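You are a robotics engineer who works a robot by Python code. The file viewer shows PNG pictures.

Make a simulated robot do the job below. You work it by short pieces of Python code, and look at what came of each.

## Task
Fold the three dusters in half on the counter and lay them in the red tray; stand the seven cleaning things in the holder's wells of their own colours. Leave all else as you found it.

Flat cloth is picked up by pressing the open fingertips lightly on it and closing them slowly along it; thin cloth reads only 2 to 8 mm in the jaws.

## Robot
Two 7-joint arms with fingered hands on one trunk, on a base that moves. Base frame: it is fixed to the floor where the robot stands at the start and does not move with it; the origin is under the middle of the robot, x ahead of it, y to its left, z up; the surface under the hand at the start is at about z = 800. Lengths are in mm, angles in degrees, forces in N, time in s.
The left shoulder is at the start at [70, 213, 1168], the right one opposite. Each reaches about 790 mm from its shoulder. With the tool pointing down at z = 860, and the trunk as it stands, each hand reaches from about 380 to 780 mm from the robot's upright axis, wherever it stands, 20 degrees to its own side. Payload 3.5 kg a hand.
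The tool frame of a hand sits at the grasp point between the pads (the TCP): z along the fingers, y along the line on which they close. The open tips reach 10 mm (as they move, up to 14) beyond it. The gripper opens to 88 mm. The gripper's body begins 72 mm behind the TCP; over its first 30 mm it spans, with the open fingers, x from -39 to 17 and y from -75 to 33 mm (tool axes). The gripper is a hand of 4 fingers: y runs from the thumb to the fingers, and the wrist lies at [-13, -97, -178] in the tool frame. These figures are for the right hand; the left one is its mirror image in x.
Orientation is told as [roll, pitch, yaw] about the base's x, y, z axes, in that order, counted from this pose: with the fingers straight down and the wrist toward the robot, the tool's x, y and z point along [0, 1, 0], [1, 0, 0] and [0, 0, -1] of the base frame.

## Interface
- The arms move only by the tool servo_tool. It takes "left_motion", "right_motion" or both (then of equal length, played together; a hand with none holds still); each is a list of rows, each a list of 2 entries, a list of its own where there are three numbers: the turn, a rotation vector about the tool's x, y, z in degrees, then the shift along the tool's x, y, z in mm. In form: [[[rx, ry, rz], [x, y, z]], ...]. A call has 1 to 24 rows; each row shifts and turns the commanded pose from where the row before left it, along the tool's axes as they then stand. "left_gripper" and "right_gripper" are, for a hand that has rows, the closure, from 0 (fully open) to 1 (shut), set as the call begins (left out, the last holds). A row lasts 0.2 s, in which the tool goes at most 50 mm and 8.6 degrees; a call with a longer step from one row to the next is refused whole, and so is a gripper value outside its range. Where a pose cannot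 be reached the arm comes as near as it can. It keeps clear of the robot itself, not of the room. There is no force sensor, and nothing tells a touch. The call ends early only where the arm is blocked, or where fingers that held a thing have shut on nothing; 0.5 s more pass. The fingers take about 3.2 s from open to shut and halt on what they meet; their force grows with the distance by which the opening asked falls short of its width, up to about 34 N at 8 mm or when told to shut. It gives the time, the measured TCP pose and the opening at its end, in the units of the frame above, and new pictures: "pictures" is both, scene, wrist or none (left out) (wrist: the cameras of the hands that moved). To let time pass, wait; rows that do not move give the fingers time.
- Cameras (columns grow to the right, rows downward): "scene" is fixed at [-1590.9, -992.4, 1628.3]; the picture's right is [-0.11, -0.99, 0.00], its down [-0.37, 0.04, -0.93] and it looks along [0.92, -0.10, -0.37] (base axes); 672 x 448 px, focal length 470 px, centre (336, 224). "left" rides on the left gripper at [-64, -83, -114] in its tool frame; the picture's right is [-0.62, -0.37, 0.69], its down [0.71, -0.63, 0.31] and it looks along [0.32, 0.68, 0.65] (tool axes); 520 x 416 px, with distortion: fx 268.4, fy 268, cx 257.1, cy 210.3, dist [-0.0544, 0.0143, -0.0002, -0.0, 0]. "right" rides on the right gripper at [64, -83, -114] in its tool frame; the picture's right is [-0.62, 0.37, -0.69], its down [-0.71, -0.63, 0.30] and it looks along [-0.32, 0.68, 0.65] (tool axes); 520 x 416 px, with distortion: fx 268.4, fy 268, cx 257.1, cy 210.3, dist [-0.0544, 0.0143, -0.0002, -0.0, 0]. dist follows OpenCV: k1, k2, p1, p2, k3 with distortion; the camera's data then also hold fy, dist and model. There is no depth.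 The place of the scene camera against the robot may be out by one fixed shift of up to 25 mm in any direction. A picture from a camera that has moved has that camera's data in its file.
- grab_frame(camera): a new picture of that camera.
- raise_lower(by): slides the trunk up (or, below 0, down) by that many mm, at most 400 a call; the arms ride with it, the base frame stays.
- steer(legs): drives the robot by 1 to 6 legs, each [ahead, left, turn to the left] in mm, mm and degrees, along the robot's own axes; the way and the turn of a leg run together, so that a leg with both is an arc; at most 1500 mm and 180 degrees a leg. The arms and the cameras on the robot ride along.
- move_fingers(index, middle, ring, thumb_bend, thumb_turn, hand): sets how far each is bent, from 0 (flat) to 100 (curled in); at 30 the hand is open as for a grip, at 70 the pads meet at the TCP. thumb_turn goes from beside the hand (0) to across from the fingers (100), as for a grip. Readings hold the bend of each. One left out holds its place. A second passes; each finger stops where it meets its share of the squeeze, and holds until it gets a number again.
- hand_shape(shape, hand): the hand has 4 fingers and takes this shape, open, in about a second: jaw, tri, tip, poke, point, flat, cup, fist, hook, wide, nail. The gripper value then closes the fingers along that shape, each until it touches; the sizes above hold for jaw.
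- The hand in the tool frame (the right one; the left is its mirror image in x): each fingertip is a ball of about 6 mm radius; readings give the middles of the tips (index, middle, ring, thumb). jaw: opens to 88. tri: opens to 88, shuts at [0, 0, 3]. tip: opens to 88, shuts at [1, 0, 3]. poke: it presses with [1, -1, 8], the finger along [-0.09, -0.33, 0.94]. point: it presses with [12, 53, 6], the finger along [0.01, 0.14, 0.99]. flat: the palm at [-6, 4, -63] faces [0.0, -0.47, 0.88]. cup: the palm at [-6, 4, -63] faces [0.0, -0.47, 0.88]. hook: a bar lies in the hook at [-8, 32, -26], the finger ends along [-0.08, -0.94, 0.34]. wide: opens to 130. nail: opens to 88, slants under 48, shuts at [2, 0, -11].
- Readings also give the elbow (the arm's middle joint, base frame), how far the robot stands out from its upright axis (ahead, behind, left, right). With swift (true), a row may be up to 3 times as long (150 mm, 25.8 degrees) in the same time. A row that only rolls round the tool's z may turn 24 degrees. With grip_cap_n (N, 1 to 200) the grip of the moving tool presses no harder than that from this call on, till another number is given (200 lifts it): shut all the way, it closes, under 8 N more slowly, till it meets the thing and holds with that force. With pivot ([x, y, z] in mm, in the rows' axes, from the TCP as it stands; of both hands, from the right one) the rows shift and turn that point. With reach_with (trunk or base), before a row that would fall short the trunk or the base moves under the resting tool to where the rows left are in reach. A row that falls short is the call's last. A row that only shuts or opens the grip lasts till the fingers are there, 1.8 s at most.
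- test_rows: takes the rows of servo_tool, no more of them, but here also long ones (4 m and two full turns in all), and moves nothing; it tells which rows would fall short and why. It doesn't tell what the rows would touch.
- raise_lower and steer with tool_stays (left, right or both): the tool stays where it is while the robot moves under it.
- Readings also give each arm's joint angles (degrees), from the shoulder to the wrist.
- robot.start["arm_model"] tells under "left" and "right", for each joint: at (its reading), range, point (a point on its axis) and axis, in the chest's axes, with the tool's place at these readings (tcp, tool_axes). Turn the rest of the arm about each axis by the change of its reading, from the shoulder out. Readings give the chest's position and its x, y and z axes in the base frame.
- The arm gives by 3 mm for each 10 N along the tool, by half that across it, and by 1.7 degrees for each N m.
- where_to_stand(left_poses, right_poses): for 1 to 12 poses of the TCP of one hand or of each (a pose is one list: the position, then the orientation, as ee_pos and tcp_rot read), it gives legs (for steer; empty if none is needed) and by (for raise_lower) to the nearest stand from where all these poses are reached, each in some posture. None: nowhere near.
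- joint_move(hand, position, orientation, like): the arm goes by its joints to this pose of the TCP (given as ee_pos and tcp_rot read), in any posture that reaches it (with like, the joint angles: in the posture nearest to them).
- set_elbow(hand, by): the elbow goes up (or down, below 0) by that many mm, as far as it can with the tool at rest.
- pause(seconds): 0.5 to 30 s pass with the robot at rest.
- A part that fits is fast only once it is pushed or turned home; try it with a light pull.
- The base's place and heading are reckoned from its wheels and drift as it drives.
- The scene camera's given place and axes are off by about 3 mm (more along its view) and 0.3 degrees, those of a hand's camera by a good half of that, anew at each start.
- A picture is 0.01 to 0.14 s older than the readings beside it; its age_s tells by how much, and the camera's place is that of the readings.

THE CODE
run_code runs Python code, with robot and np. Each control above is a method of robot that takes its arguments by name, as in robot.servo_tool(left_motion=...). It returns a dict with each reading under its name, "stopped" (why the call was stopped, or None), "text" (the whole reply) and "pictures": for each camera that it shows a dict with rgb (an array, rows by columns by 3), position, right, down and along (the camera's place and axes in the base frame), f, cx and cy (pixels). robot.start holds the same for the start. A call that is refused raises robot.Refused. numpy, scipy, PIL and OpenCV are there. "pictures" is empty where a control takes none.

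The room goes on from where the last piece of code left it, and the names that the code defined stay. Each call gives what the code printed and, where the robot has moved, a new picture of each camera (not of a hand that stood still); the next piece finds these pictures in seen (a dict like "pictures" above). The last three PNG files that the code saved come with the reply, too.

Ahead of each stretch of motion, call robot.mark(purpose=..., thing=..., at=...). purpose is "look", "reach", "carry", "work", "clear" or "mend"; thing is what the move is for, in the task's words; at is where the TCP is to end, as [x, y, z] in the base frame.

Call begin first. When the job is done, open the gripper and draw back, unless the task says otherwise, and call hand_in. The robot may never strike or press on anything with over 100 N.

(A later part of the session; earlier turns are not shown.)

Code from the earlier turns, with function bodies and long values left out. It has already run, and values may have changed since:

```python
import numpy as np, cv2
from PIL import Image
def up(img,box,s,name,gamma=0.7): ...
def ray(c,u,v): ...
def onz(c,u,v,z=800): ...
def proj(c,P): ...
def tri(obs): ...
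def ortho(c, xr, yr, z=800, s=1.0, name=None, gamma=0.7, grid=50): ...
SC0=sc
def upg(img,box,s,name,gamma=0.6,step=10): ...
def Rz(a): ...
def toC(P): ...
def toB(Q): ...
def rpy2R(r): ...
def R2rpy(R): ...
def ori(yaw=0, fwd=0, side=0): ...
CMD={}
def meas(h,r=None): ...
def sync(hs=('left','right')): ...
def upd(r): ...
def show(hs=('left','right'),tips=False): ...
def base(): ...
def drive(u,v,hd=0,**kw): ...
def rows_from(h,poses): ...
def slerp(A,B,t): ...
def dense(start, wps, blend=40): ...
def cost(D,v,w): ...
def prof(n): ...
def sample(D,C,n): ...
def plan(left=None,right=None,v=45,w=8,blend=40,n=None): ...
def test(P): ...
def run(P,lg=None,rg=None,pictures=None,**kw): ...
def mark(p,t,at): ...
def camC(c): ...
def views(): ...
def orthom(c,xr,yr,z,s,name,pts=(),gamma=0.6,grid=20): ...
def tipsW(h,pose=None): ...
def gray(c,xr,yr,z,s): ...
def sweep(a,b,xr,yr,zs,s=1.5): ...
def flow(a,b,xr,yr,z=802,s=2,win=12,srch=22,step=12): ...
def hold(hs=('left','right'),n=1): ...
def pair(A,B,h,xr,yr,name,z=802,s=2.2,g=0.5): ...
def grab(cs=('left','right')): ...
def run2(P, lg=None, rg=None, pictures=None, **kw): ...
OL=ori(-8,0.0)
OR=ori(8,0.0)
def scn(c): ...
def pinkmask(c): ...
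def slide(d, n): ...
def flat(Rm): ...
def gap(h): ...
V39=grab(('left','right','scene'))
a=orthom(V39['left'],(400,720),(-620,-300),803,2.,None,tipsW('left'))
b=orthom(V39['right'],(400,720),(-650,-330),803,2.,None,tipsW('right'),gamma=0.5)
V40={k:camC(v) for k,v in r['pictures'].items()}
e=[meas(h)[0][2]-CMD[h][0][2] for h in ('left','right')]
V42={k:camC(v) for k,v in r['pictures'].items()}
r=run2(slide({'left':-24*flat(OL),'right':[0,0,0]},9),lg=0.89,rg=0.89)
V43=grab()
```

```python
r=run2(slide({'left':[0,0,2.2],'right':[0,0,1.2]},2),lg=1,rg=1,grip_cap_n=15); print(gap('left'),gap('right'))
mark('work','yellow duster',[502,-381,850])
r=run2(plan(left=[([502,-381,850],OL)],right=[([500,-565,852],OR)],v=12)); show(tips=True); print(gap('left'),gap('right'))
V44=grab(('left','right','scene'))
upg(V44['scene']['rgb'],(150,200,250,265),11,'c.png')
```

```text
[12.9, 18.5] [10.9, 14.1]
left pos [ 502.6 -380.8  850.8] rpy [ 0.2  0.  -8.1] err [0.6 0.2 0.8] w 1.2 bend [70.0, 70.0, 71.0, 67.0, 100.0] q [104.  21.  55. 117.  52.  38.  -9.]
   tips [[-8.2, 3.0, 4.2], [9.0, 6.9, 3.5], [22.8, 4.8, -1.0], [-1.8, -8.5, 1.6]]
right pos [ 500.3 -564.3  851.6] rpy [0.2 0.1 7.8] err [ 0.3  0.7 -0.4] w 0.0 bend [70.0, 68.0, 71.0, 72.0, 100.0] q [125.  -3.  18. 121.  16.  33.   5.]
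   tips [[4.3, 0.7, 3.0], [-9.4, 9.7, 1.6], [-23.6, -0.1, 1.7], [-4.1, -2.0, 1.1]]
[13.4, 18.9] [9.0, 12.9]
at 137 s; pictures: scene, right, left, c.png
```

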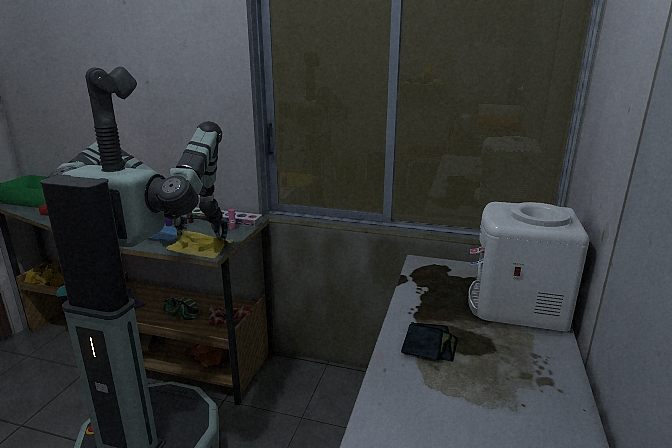

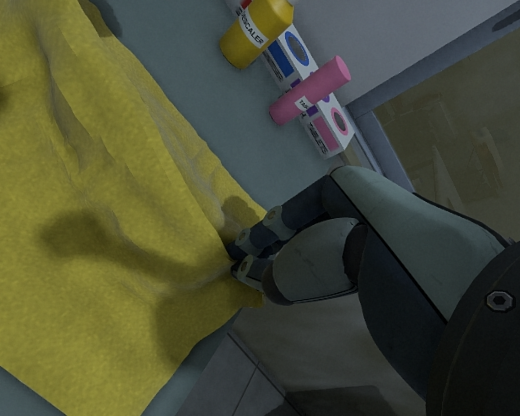

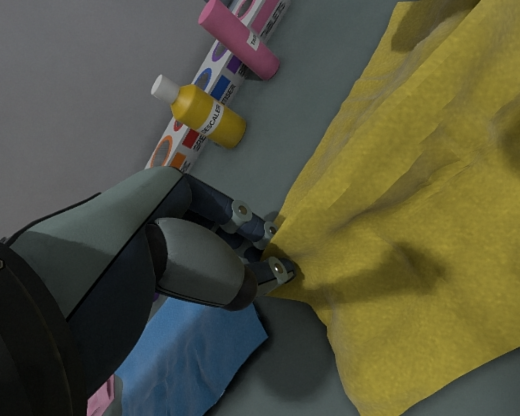

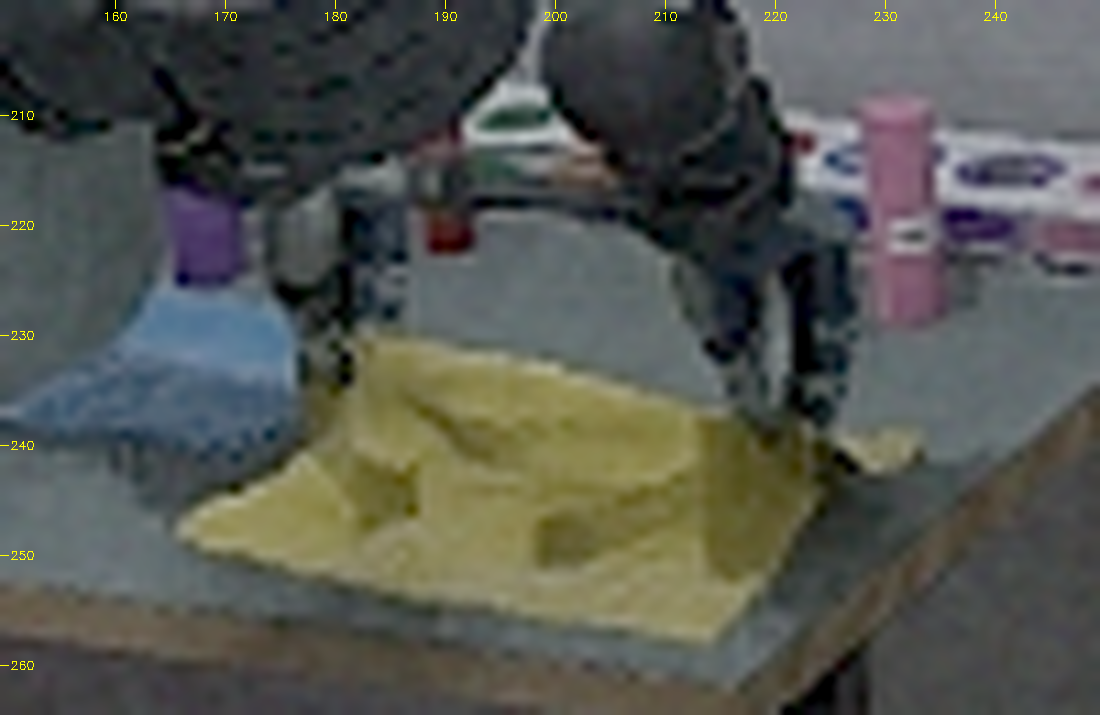

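```python
mark('work','yellow duster',[485,-379,950])
r=run2(plan(left=[([500,-380,905],OL),([485,-378,950],OL)],right=[([499,-565,907],OR),([485,-563,952],OR)],v=20,blend=20)); show(); print(gap('left'),gap('right'))
V45=grab(('left','right','scene'))
upg(V45['scene']['rgb'],(150,195,250,265),11,'c.png')
```

```text
left pos [ 485.  -377.6  950.7] rpy [ 0.2 -0.1 -8.2] err [0.  0.4 0.7] w 1.2 bend [70.0, 70.0, 71.0, 67.0, 100.0] q [119.  24.  62. 127.  64.  25.   1.]
right pos [ 485.4 -562.4  952.1] rpy [-0.1  0.   8. ] err [0.4 0.6 0.1] w 0.0 bend [70.0, 68.0, 71.0, 72.0, 100.0] q [146.  -0.  23. 131.  18.  20.   8.]
[13.4, 18.9] [9.0, 12.9]
at 140 s; pictures: scene, right, left, c.png
```

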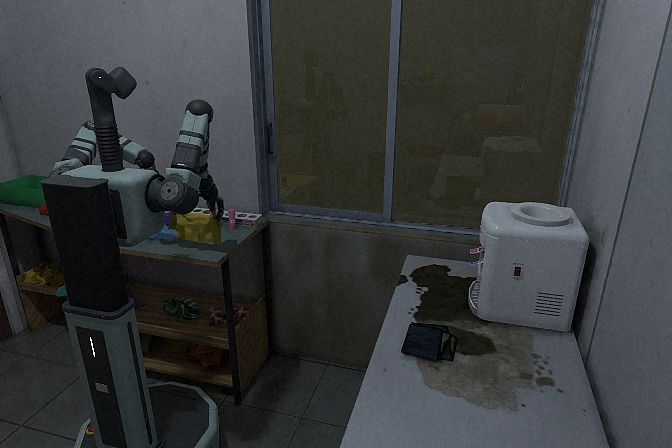

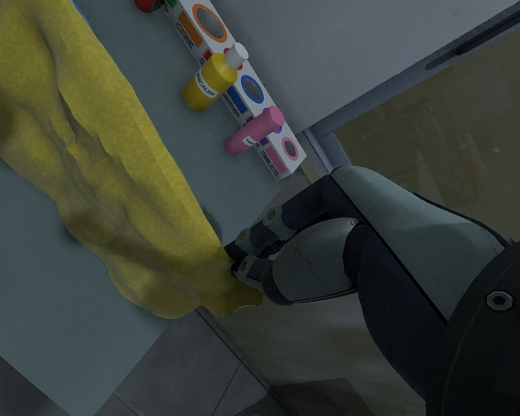

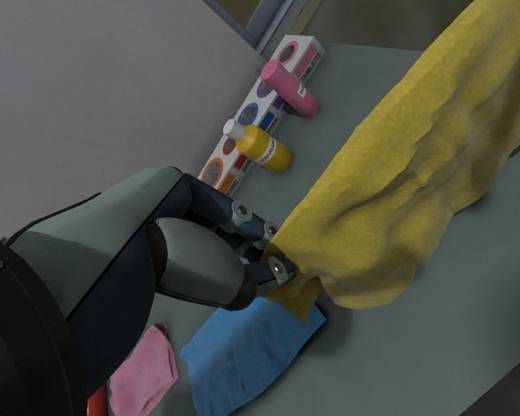

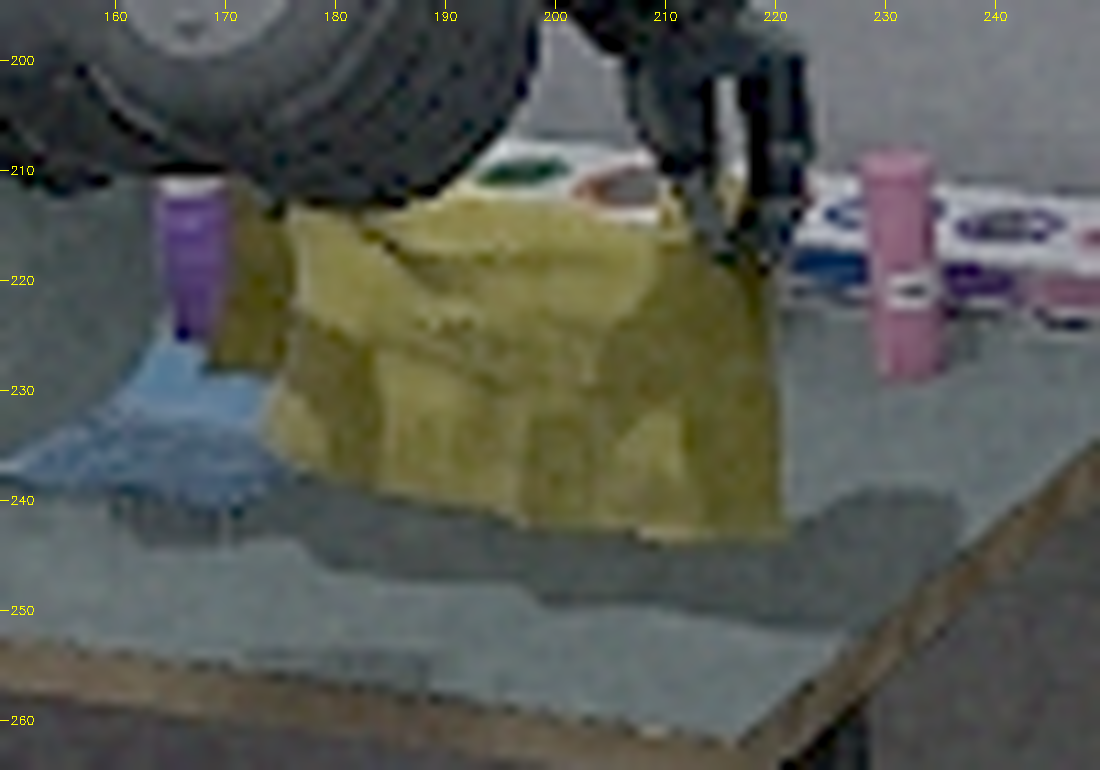

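```python
upg(V45['left']['rgb'],(200,0,520,416),2.4,'a.png',0.55,20);upg(V45['right']['rgb'],(0,0,330,416),2.4,'b.png',0.45,20)
sc_=scn(V45['scene'])
print('farL',tri([(V45['left'],307,324),(sc_,168.5,228)]))
for p in [(337,303),(360,310),(390,303)]:
    for q in [(173.5,233),(177,237)]: print(p,q,tri([(V45['left'],*p),(sc_,*q)]))
for p in [(165,318),(185,316),(130,300)]: print('R',p,tri([(V45['right'],*p),(sc_,221,243.5)]))
print('pinchL px',proj(sc_,meas('left')[0]),'R',proj(sc_,meas('right')[0]))
```

```text
farL (array([ 483.4, -332.5,  870.9]), [1.9, 1.9])
(337, 303) (173.5, 233) (array([ 484.6, -354.8,  849.7]), [0.4, 0.4])
(337, 303) (177, 237) (array([ 498.9, -351.1,  824.1]), [6.8, 6.8])
(360, 310) (173.5, 233) (array([ 464.2, -369. ,  859.5]), [1.2, 1.2])
(360, 310) (177, 237) (array([ 475.9, -367.1,  835.5]), [7.5, 7.5])
(390, 303) (173.5, 233) (array([ 447.1, -387.2,  869.2]), [3.2, 3.2])
(390, 303) (177, 237) (array([ 457. , -387.1,  846. ]), [2.6, 2.6])
R (165, 318) (array([ 472.1, -589.4,  836.6]), [2.4, 2.4])
R (185, 316) (array([ 477.3, -594.2,  840.7]), [10.6, 10.6])
R (130, 300) (array([ 475.7, -571.2,  825. ]), [12.5, 12.5])
pinchL px [175.2 211.3] R [214.6 215.3]
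at 140 s; pictures: a.png, b.png
```

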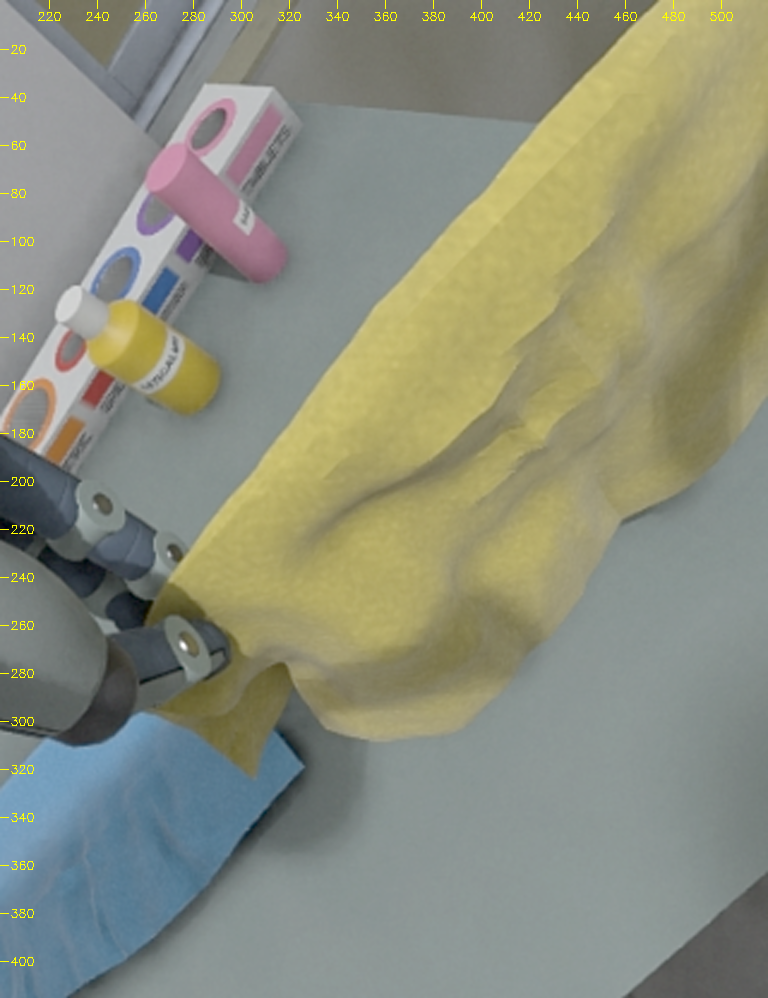

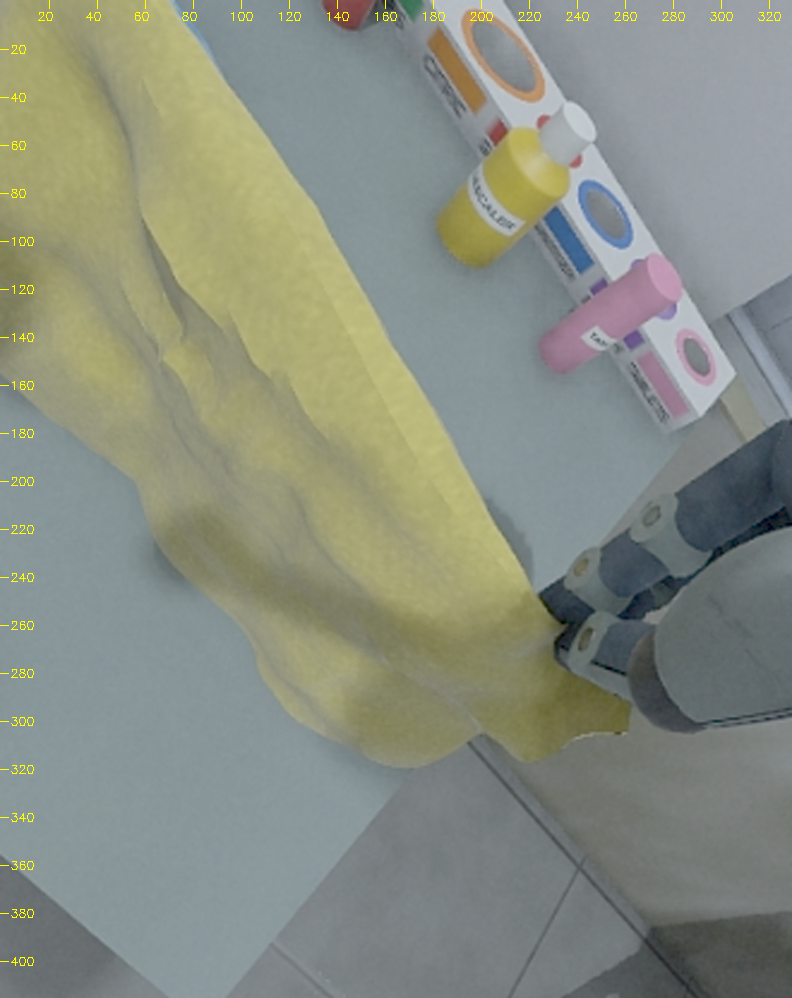

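```python
mark('work','yellow duster',[598,-381,826])
r=run2(plan(left=[([508,-380,905],OL),([562,-381,868],ori(-8,-3)),([594,-381,826],ori(-8,-5))],right=[([510,-564,912],OR),([566,-565,872],ori(8,-3)),([598,-565,828],ori(8,-5))],v=18,blend=25),pictures='wrist'); show(); print(gap('left'),gap('right'))
mark('clear','yellow duster',[610,-381,868])
r=run2(slide({'left':[4,0,2],'right':[4,0,2]},4),lg=0.55,rg=0.55)
r=run2(plan(left=[([600,-381,868],OL)],right=[([602,-565,868],OR)],v=20)); show()
V46=grab(('left','right','scene'))
upg(V46['scene']['rgb'],(150,205,250,260),11,'c.png')
a=orthom(V46['left'],(460,690),(-620,-320),806,2.2,None);b=orthom(V46['right'],(460,690),(-630,-330),806,2.2,None,gamma=0.5)
Image.fromarray(np.hstack([a,b])).save('a.png')
```

```text
left pos [ 594.8 -380.6  826.7] rpy [ 0.3  5.  -8.1] err [0.8 0.4 0.7] w 1.2 bend [70.0, 70.0, 71.0, 67.0, 100.0] q [ 99.  17.  54.  89.  43.  20. -28.]
right pos [ 598.  -565.   827.7] rpy [0.  4.9 8. ] err [ 0.   0.  -0.3] w 0.0 bend [70.0, 68.0, 71.0, 72.0, 100.0] q [116.  -2.  15.  93.  11.  10.  -4.]
[13.4, 18.9] [9.0, 12.9]
left pos [ 599.9 -380.6  868.9] rpy [ 0.1  0.2 -8.2] err [-0.1  0.4  0.9] w 39.8 bend [52.0, 52.0, 52.0, 50.0, 100.0] q [104.  19.  55.  95.  44.  23. -25.]
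right pos [ 601.6 -565.2  867.9] rpy [0.1 0.  7.9] err [-0.4 -0.2 -0.1] w 39.2 bend [52.0, 52.0, 52.0, 52.0, 100.0] q [122.  -1.  16. 100.  12.  14.  -3.]
at 145 s; pictures: scene, right, left, c.png, a.png
```

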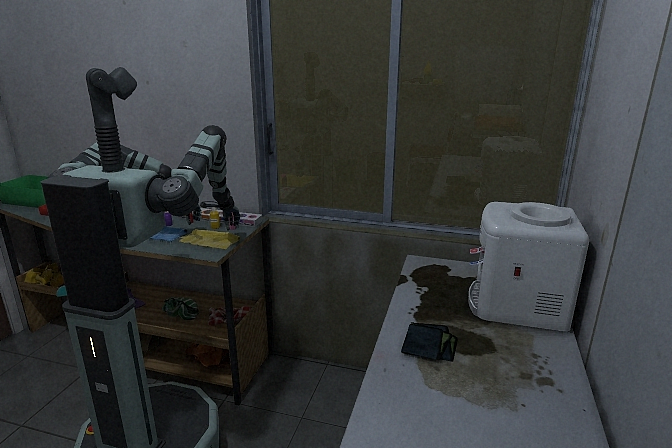

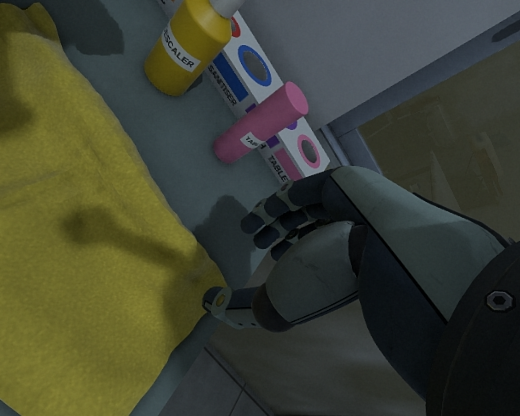

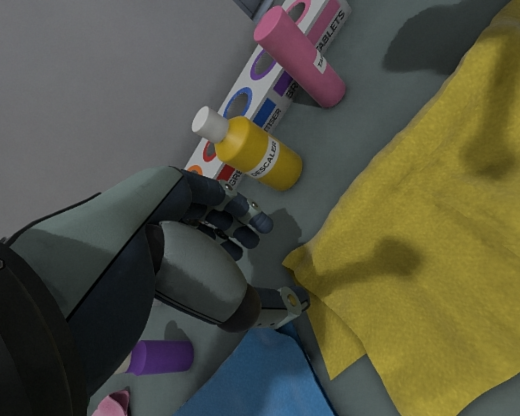

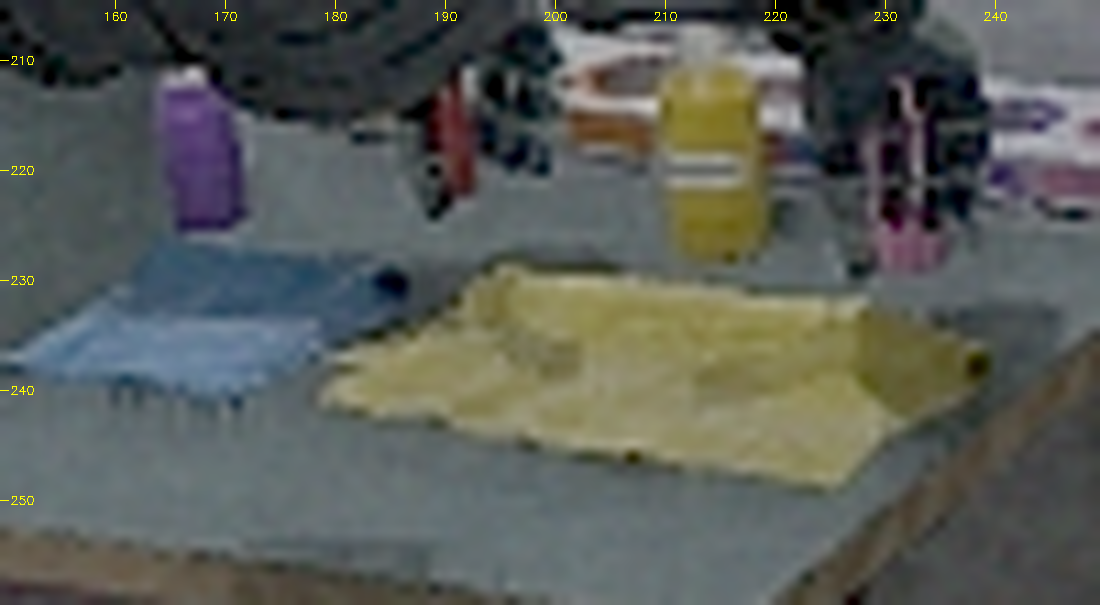

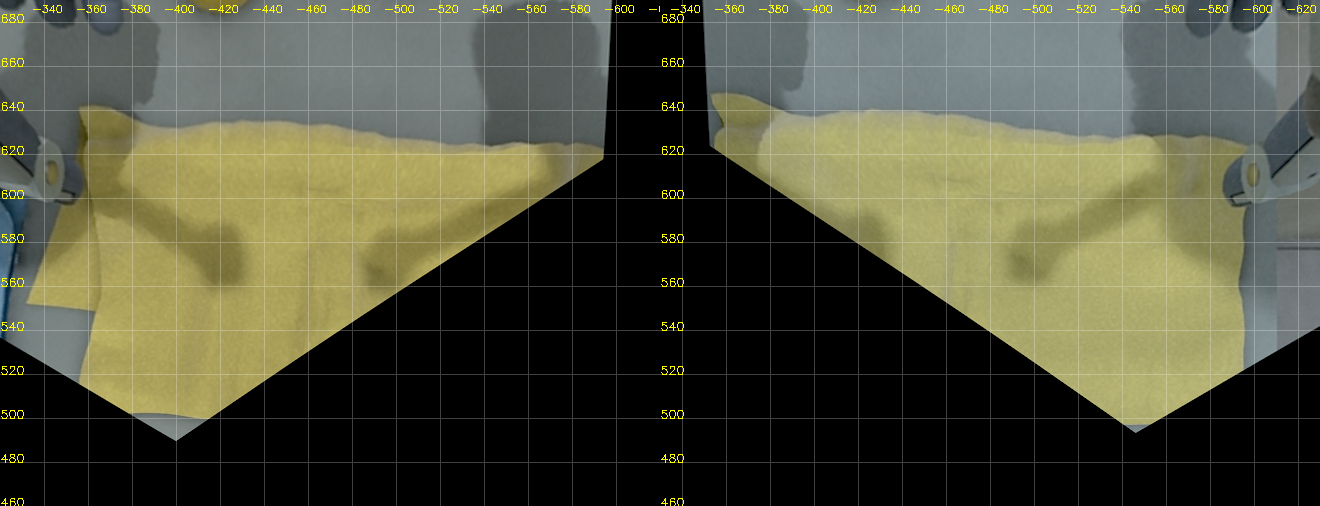

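```python
OLp=ori(-8,-1);ORp=ori(8,-1)
def pinch_fold(name,pl,pr):
    mark('reach',name,[pl[0],pl[1],809])
    r=run2(plan(left=[([pl[0],pl[1],842],OLp),([pl[0],pl[1],808.5],OLp)],right=[([pr[0],pr[1],842],ORp),([pr[0],pr[1],810.3],ORp)],v=16,blend=15),pictures='wrist'); show()
    A={k:camC(v) for k,v in r['pictures'].items()}
    r=run2(slide({'left':-19*flat(OLp),'right':-19*flat(ORp)},7),lg=1,rg=1,grip_cap_n=15); show(tips=True); print(gap('left'),gap('right'))
    B=grab()
    Image.fromarray(np.hstack([upg(B['left']['rgb'],(180,130,420,370),3,None,0.5,20),upg(B['right']['rgb'],(110,130,350,370),3,None,0.5,20)])).save('c.png')
    return A,B
V47,V48=pinch_fold('yellow duster',(626,-386),(624,-567))
pair(V47,V48,'left',(480,690),(-600,-320),'a.png',805);pair(V47,V48,'right',(480,690),(-630,-350),'b.png',805)
```

```text
left pos [ 626.1 -385.5  809.3] rpy [-0.2  0.9 -8. ] err [0.1 0.5 0.8] w 39.8 bend [52.0, 52.0, 52.0, 50.0, 100.0] q [ 95.  15.  53.  81.  36.  21. -32.]
right pos [ 624.  -566.8  810.8] rpy [-0.1  0.8  7.9] err [0.  0.2 0.5] w 39.6 bend [52.0, 52.0, 52.0, 52.0, 100.0] q [110.  -3.  14.  87.  10.  13.  -5.]
left pos [ 608.5 -383.4  810.4] rpy [-0.2  0.8 -8. ] err [ 1.3 -0.1  1.9] w 0.2 bend [66.0, 70.0, 71.0, 66.0, 100.0] q [ 96.  16.  53.  87.  37.  24. -30.]
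   tips [[-5.0, 6.8, 5.1], [10.4, 3.3, 3.2], [22.4, 1.7, 0.3], [0.2, -11.2, 2.5]]
right pos [ 606.6 -570.   811.9] rpy [-0.1  0.8  7.9] err [ 1.4 -0.4  1.6] w 0.0 bend [69.0, 69.0, 71.0, 69.0, 100.0] q [112.  -2.  14.  92.  10.  17.  -5.]
   tips [[5.0, 5.3, 3.8], [-10.2, 5.0, 5.1], [-22.7, 1.7, 1.1], [-0.1, -9.6, 3.5]]
[18.9, 17.7] [15.8, 17.8]
at 149 s; pictures: scene, right, left, c.png, a.png, b.png
```

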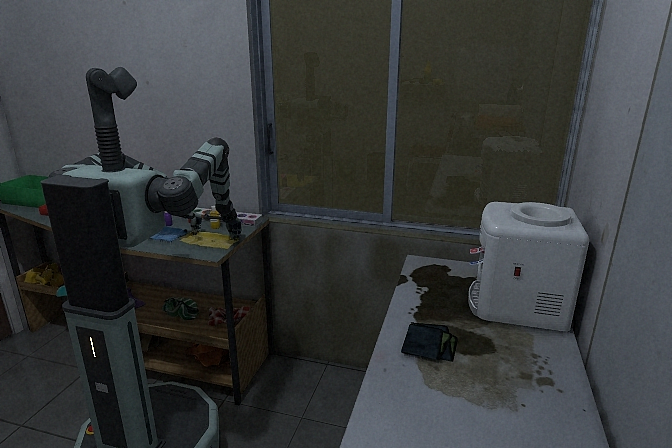

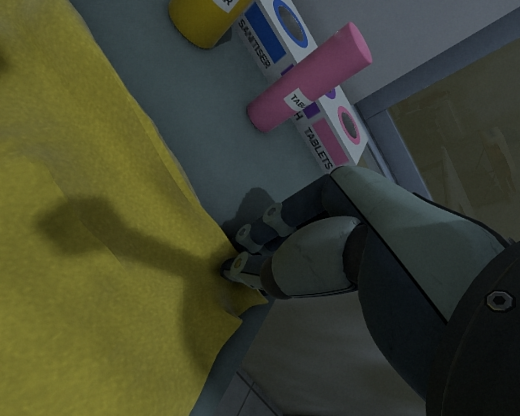

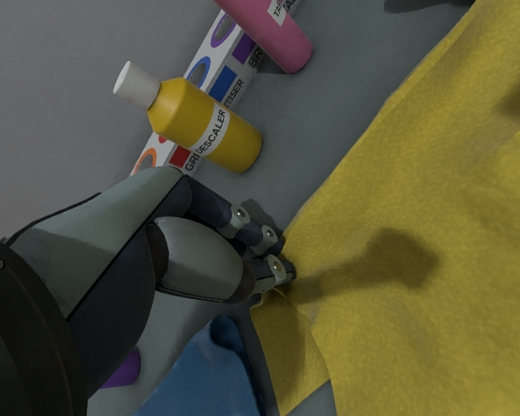

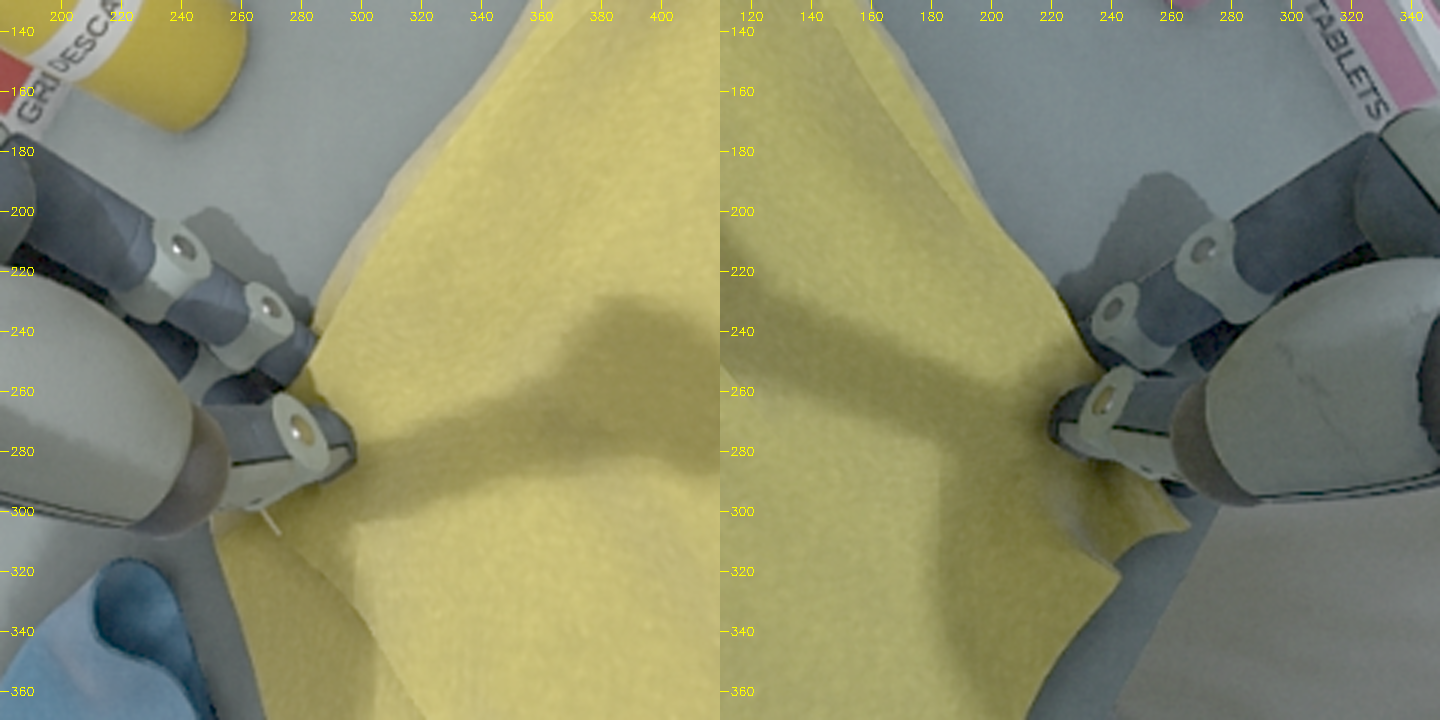

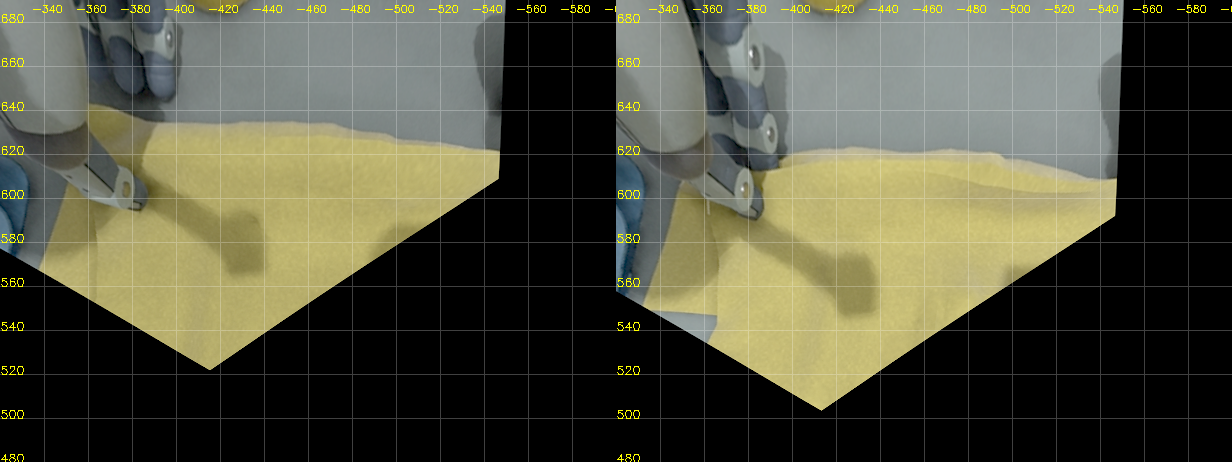

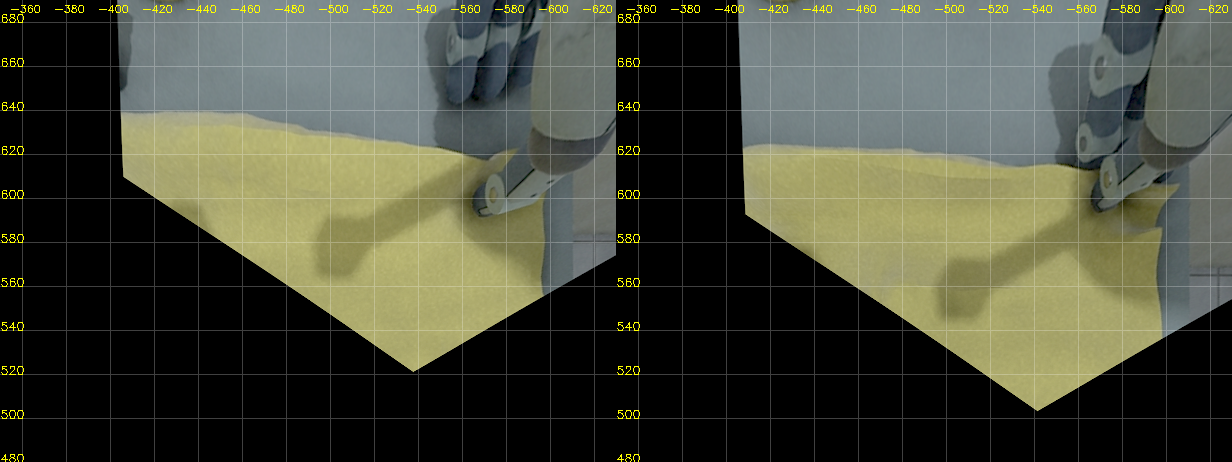

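```python
mark('carry','yellow duster',[560,-370,1020])
r=run2(plan(left=[([602,-383,865],OLp),([560,-376,945],OL),([560,-368,1020],OL)],right=[([600,-569,867],ORp),([560,-561,947],OR),([560,-553,1022],OR)],v=26,blend=30)); show(); print(gap('left'),gap('right'))
V49=grab(('left','right','scene'))
upg(V49['scene']['rgb'],(150,170,250,245),10,'c.png')
S0=camC(SC0)
for z in (150,200,250): print(z,[onz(S0,*p,z) for p in [(85,367),(108,375),(116,390)]])
```

```text
left pos [ 560.6 -367.8 1021.3] rpy [-0.   0.2 -8.1] err [0.6 0.2 1.3] w 0.0 bend [70.0, 71.0, 72.0, 70.0, 100.0] q [124.  27.  65. 110.  61.  10. -17.]
right pos [ 560.3 -552.9 1021.9] rpy [-0.   0.1  8.1] err [ 0.3  0.1 -0.1] w 0.0 bend [70.0, 70.0, 72.0, 70.0, 100.0] q [150.   2.  23. 114.  17.  -0.   1.]
[12.6, 13.8] [10.9, 10.6]
150 [array([352.6, 150.4, 150. ]), array([335.1,   2.8, 150. ]), array([ 260.5, -103.7,  150. ])]
200 [array([303.8,  93.7, 200. ]), array([286.9, -48.9, 200. ]), array([ 214.9, -151.8,  200. ])]
250 [array([255.,  37., 250.]), array([ 238.7, -100.6,  250. ]), array([ 169.2, -199.9,  250. ])]
at 152 s; pictures: scene, right, left, c.png
```

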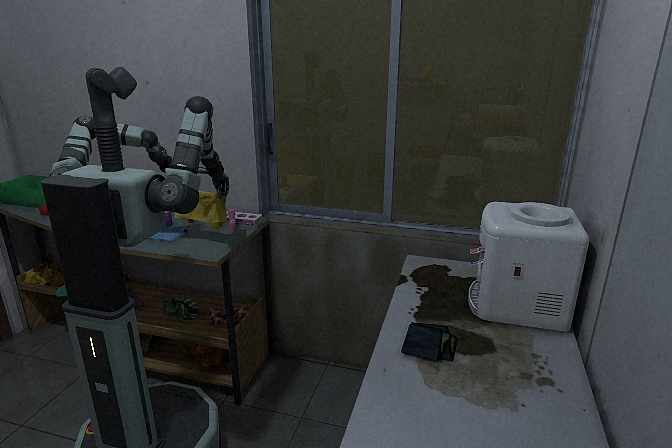

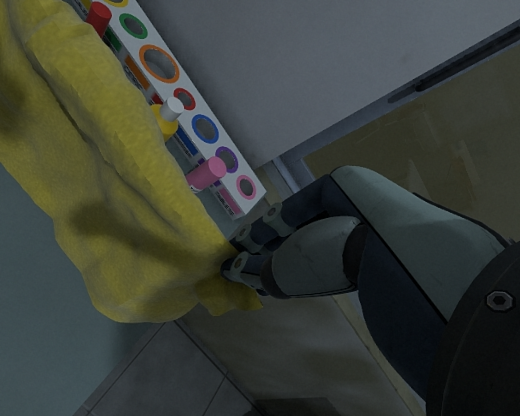

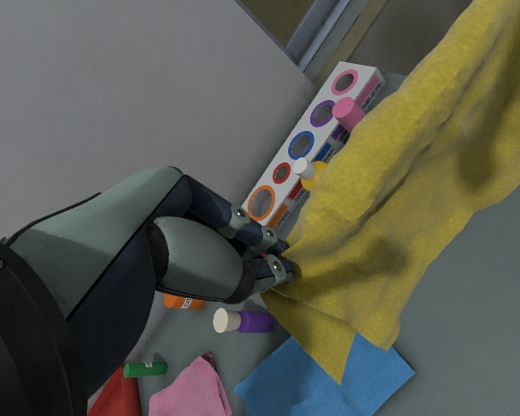

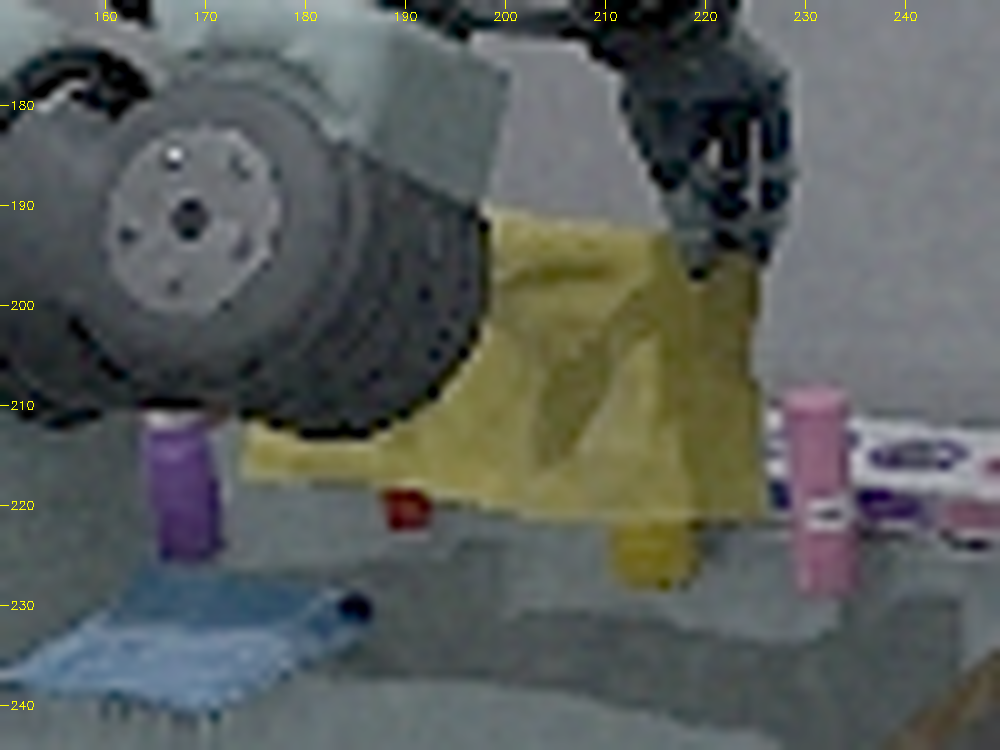

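```python
mark('carry','yellow duster',[655,450,1020])
r=drive(130,356,0); show(); print(gap('left'),gap('right'))
V50=grab(('left','right','scene'))
a=orthom(V50['left'],(560,940),(180,560),836,1.7,None);b=orthom(V50['right'],(560,940),(160,540),836,1.7,None,gamma=0.5)
Image.fromarray(np.hstack([a,b])).save('a.png')
```

```text
base [124.2 334.8   0.5]
left pos [ 646.4  428.7 1021.5] rpy [ 0.1  0.2 -8.2] err [0. 0. 0.] w 0.0 bend [70.0, 71.0, 72.0, 70.0, 100.0] q [124.  27.  65. 110.  61.  10. -17.]
right pos [ 646.2  243.8 1021.9] rpy [0. 0. 8.] err [0. 0. 0.] w 0.0 bend [70.0, 70.0, 72.0, 70.0, 100.0] q [150.   2.  23. 114.  17.  -0.   1.]
[12.6, 13.8] [10.9, 10.6]
at 157 s; pictures: scene, right, left, a.png
```

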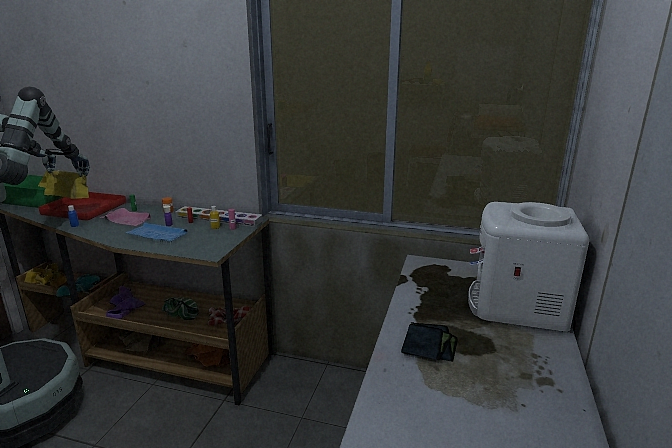

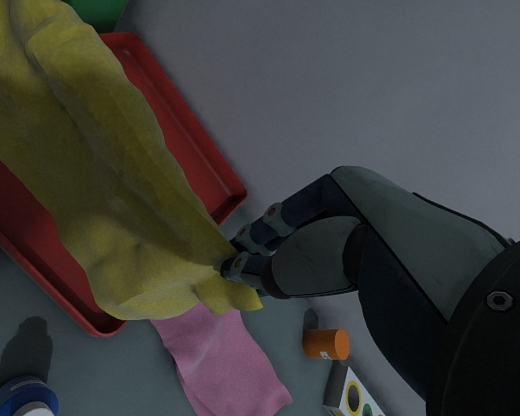

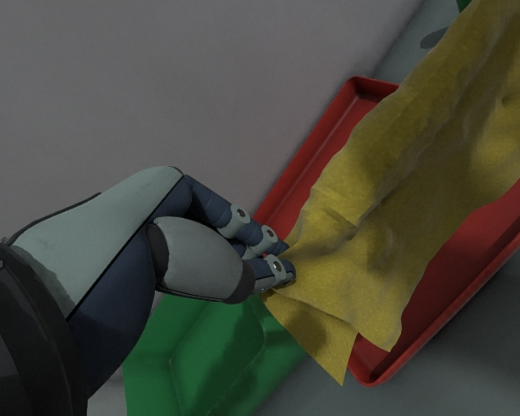

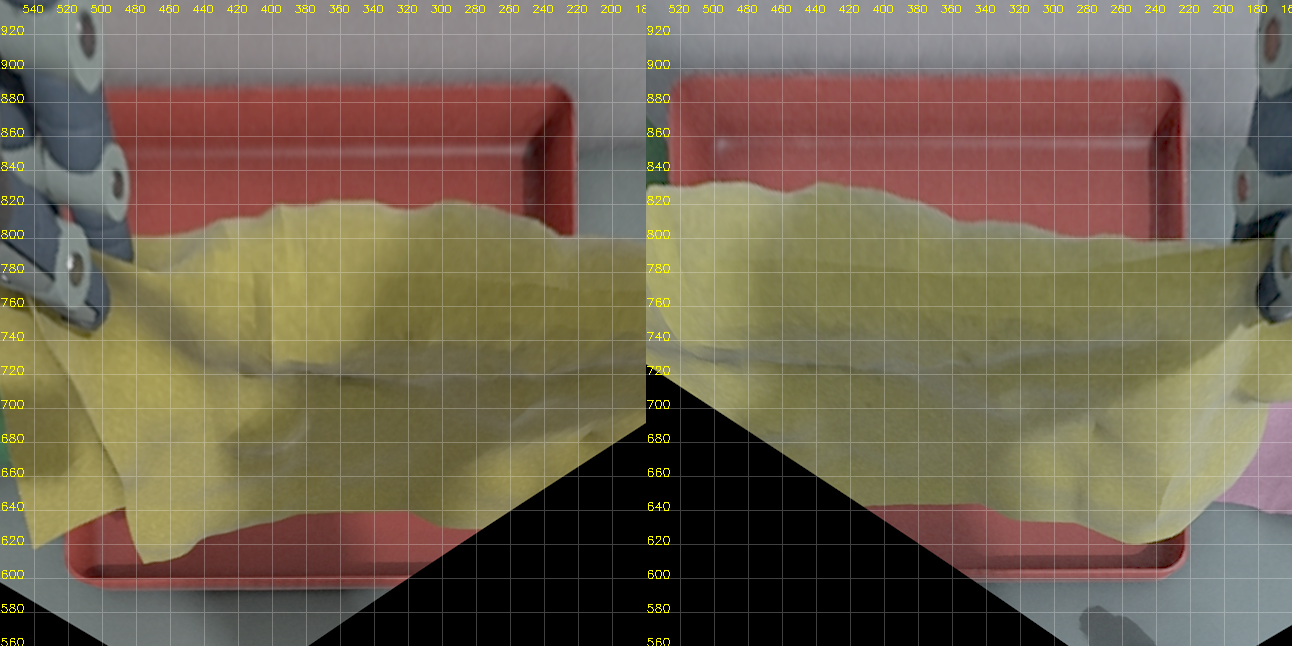

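```python
upg(V50['scene']['rgb'],(25,150,135,230),11,'c.png')
sc_=scn(V50['scene'])
print('pinchL px',proj(sc_,meas('left')[0]),'R',proj(sc_,meas('right')[0]))
upg(V50['left']['rgb'],(200,0,520,416),2.4,'a.png',0.55,20);upg(V50['right']['rgb'],(0,0,330,416),2.4,'b.png',0.45,20)
```

```text
pinchL px [ 48.4 170.9] R [ 79.4 173.7]
at 157 s; pictures: c.png, a.png, b.png
```

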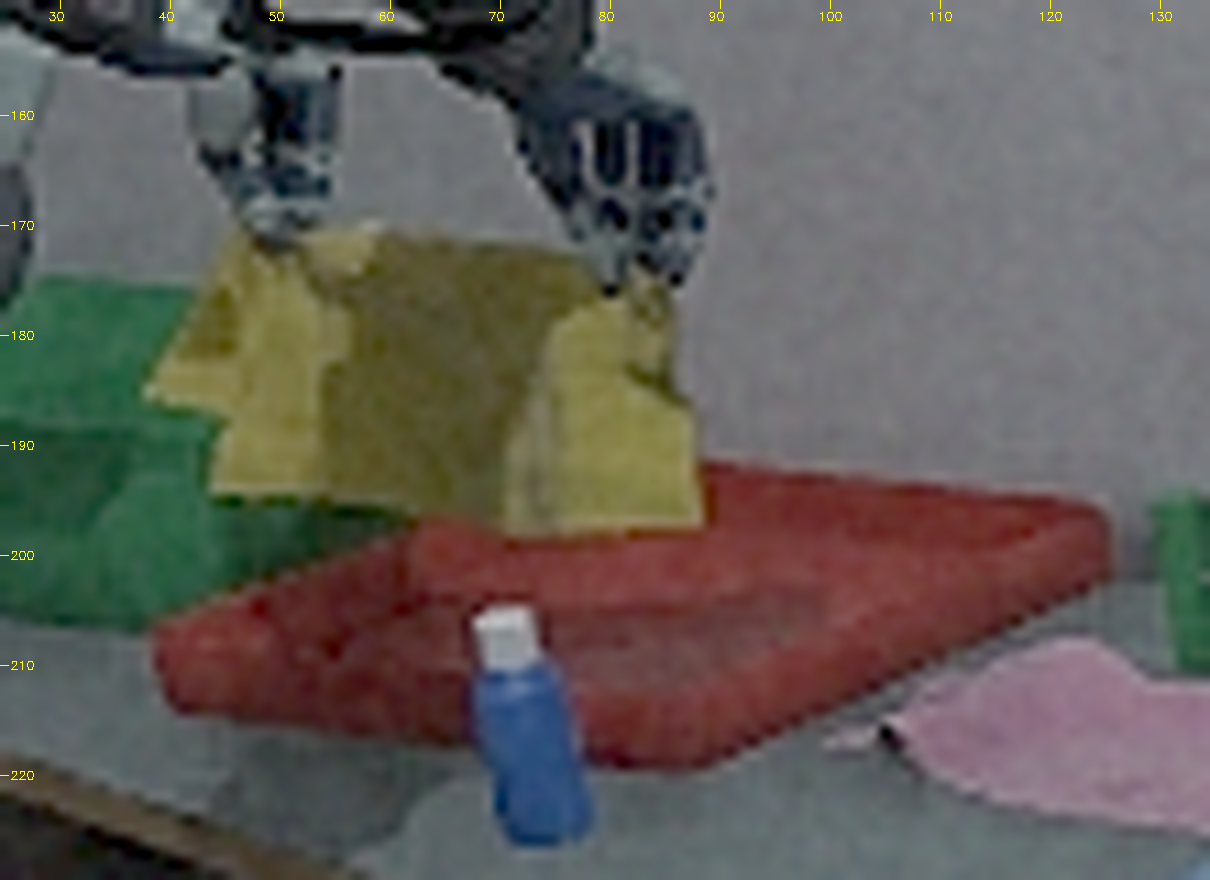

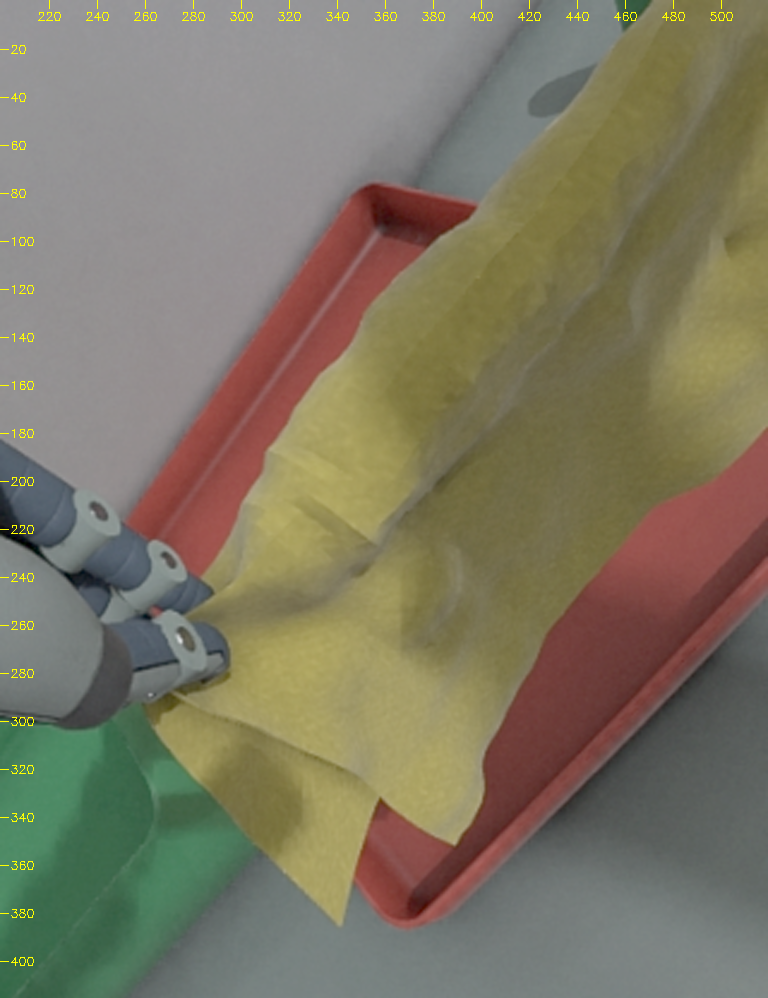

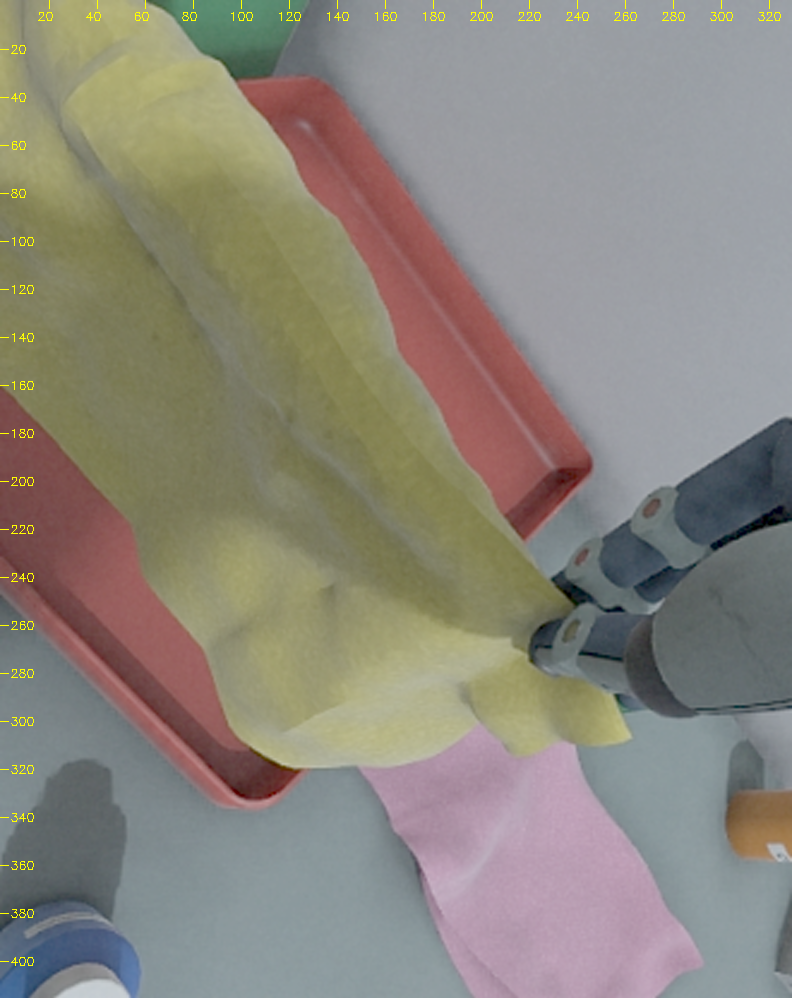

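```python
TL=ori(-8,20);TR=ori(8,20)
mark('carry','yellow duster',[766,459,834])
P1=plan(left=[([770,455,1010],ori(-8,12)),([852,459,950],TL)],right=[([770,270,1010],ori(8,12)),([852,275,948],TR)],v=32,blend=60)
t=test(P1)
r=run2(P1); show(); print(gap('left'),gap('right'))
V51=grab(('left','right','scene'))
upg(V51['scene']['rgb'],(35,165,145,225),11,'c.png')
```

```text
9 rows: every row is in reach
left fingertips at the last pose, as now bent (base frame): [[964.0, 93.0, 947.0], [971.0, 106.0, 946.0], [974.0, 119.0, 950.0], [957.0, 102.0, 944.0]]
right fingertips at the last pose, as now bent (base frame): [[898.0, -66.0, 945.0], [896.0, -77.0, 944.0], [886.0, -92.0, 946.0], [888.0, -69.0, 943.0]]
left pos [851.6 460.7 949.8] rpy [  0.1 -20.1  -8.1] err [-0.4  1.7 -0.2] w 0.0 bend [70.0, 71.0, 72.0, 70.0, 100.0] q [102.  20.  55.  68.  23.  18. -47.]
right pos [851.7 276.9 947.4] rpy [ -0.3 -19.8   8.1] err [-0.3  1.9 -0.6] w 0.0 bend [70.0, 70.0, 72.0, 70.0, 100.0] q [113.  -7.  16.  65.  10.  10.  -6.]
[12.6, 13.8] [9.4, 10.6]
at 160 s; pictures: scene, right, left, c.png
```

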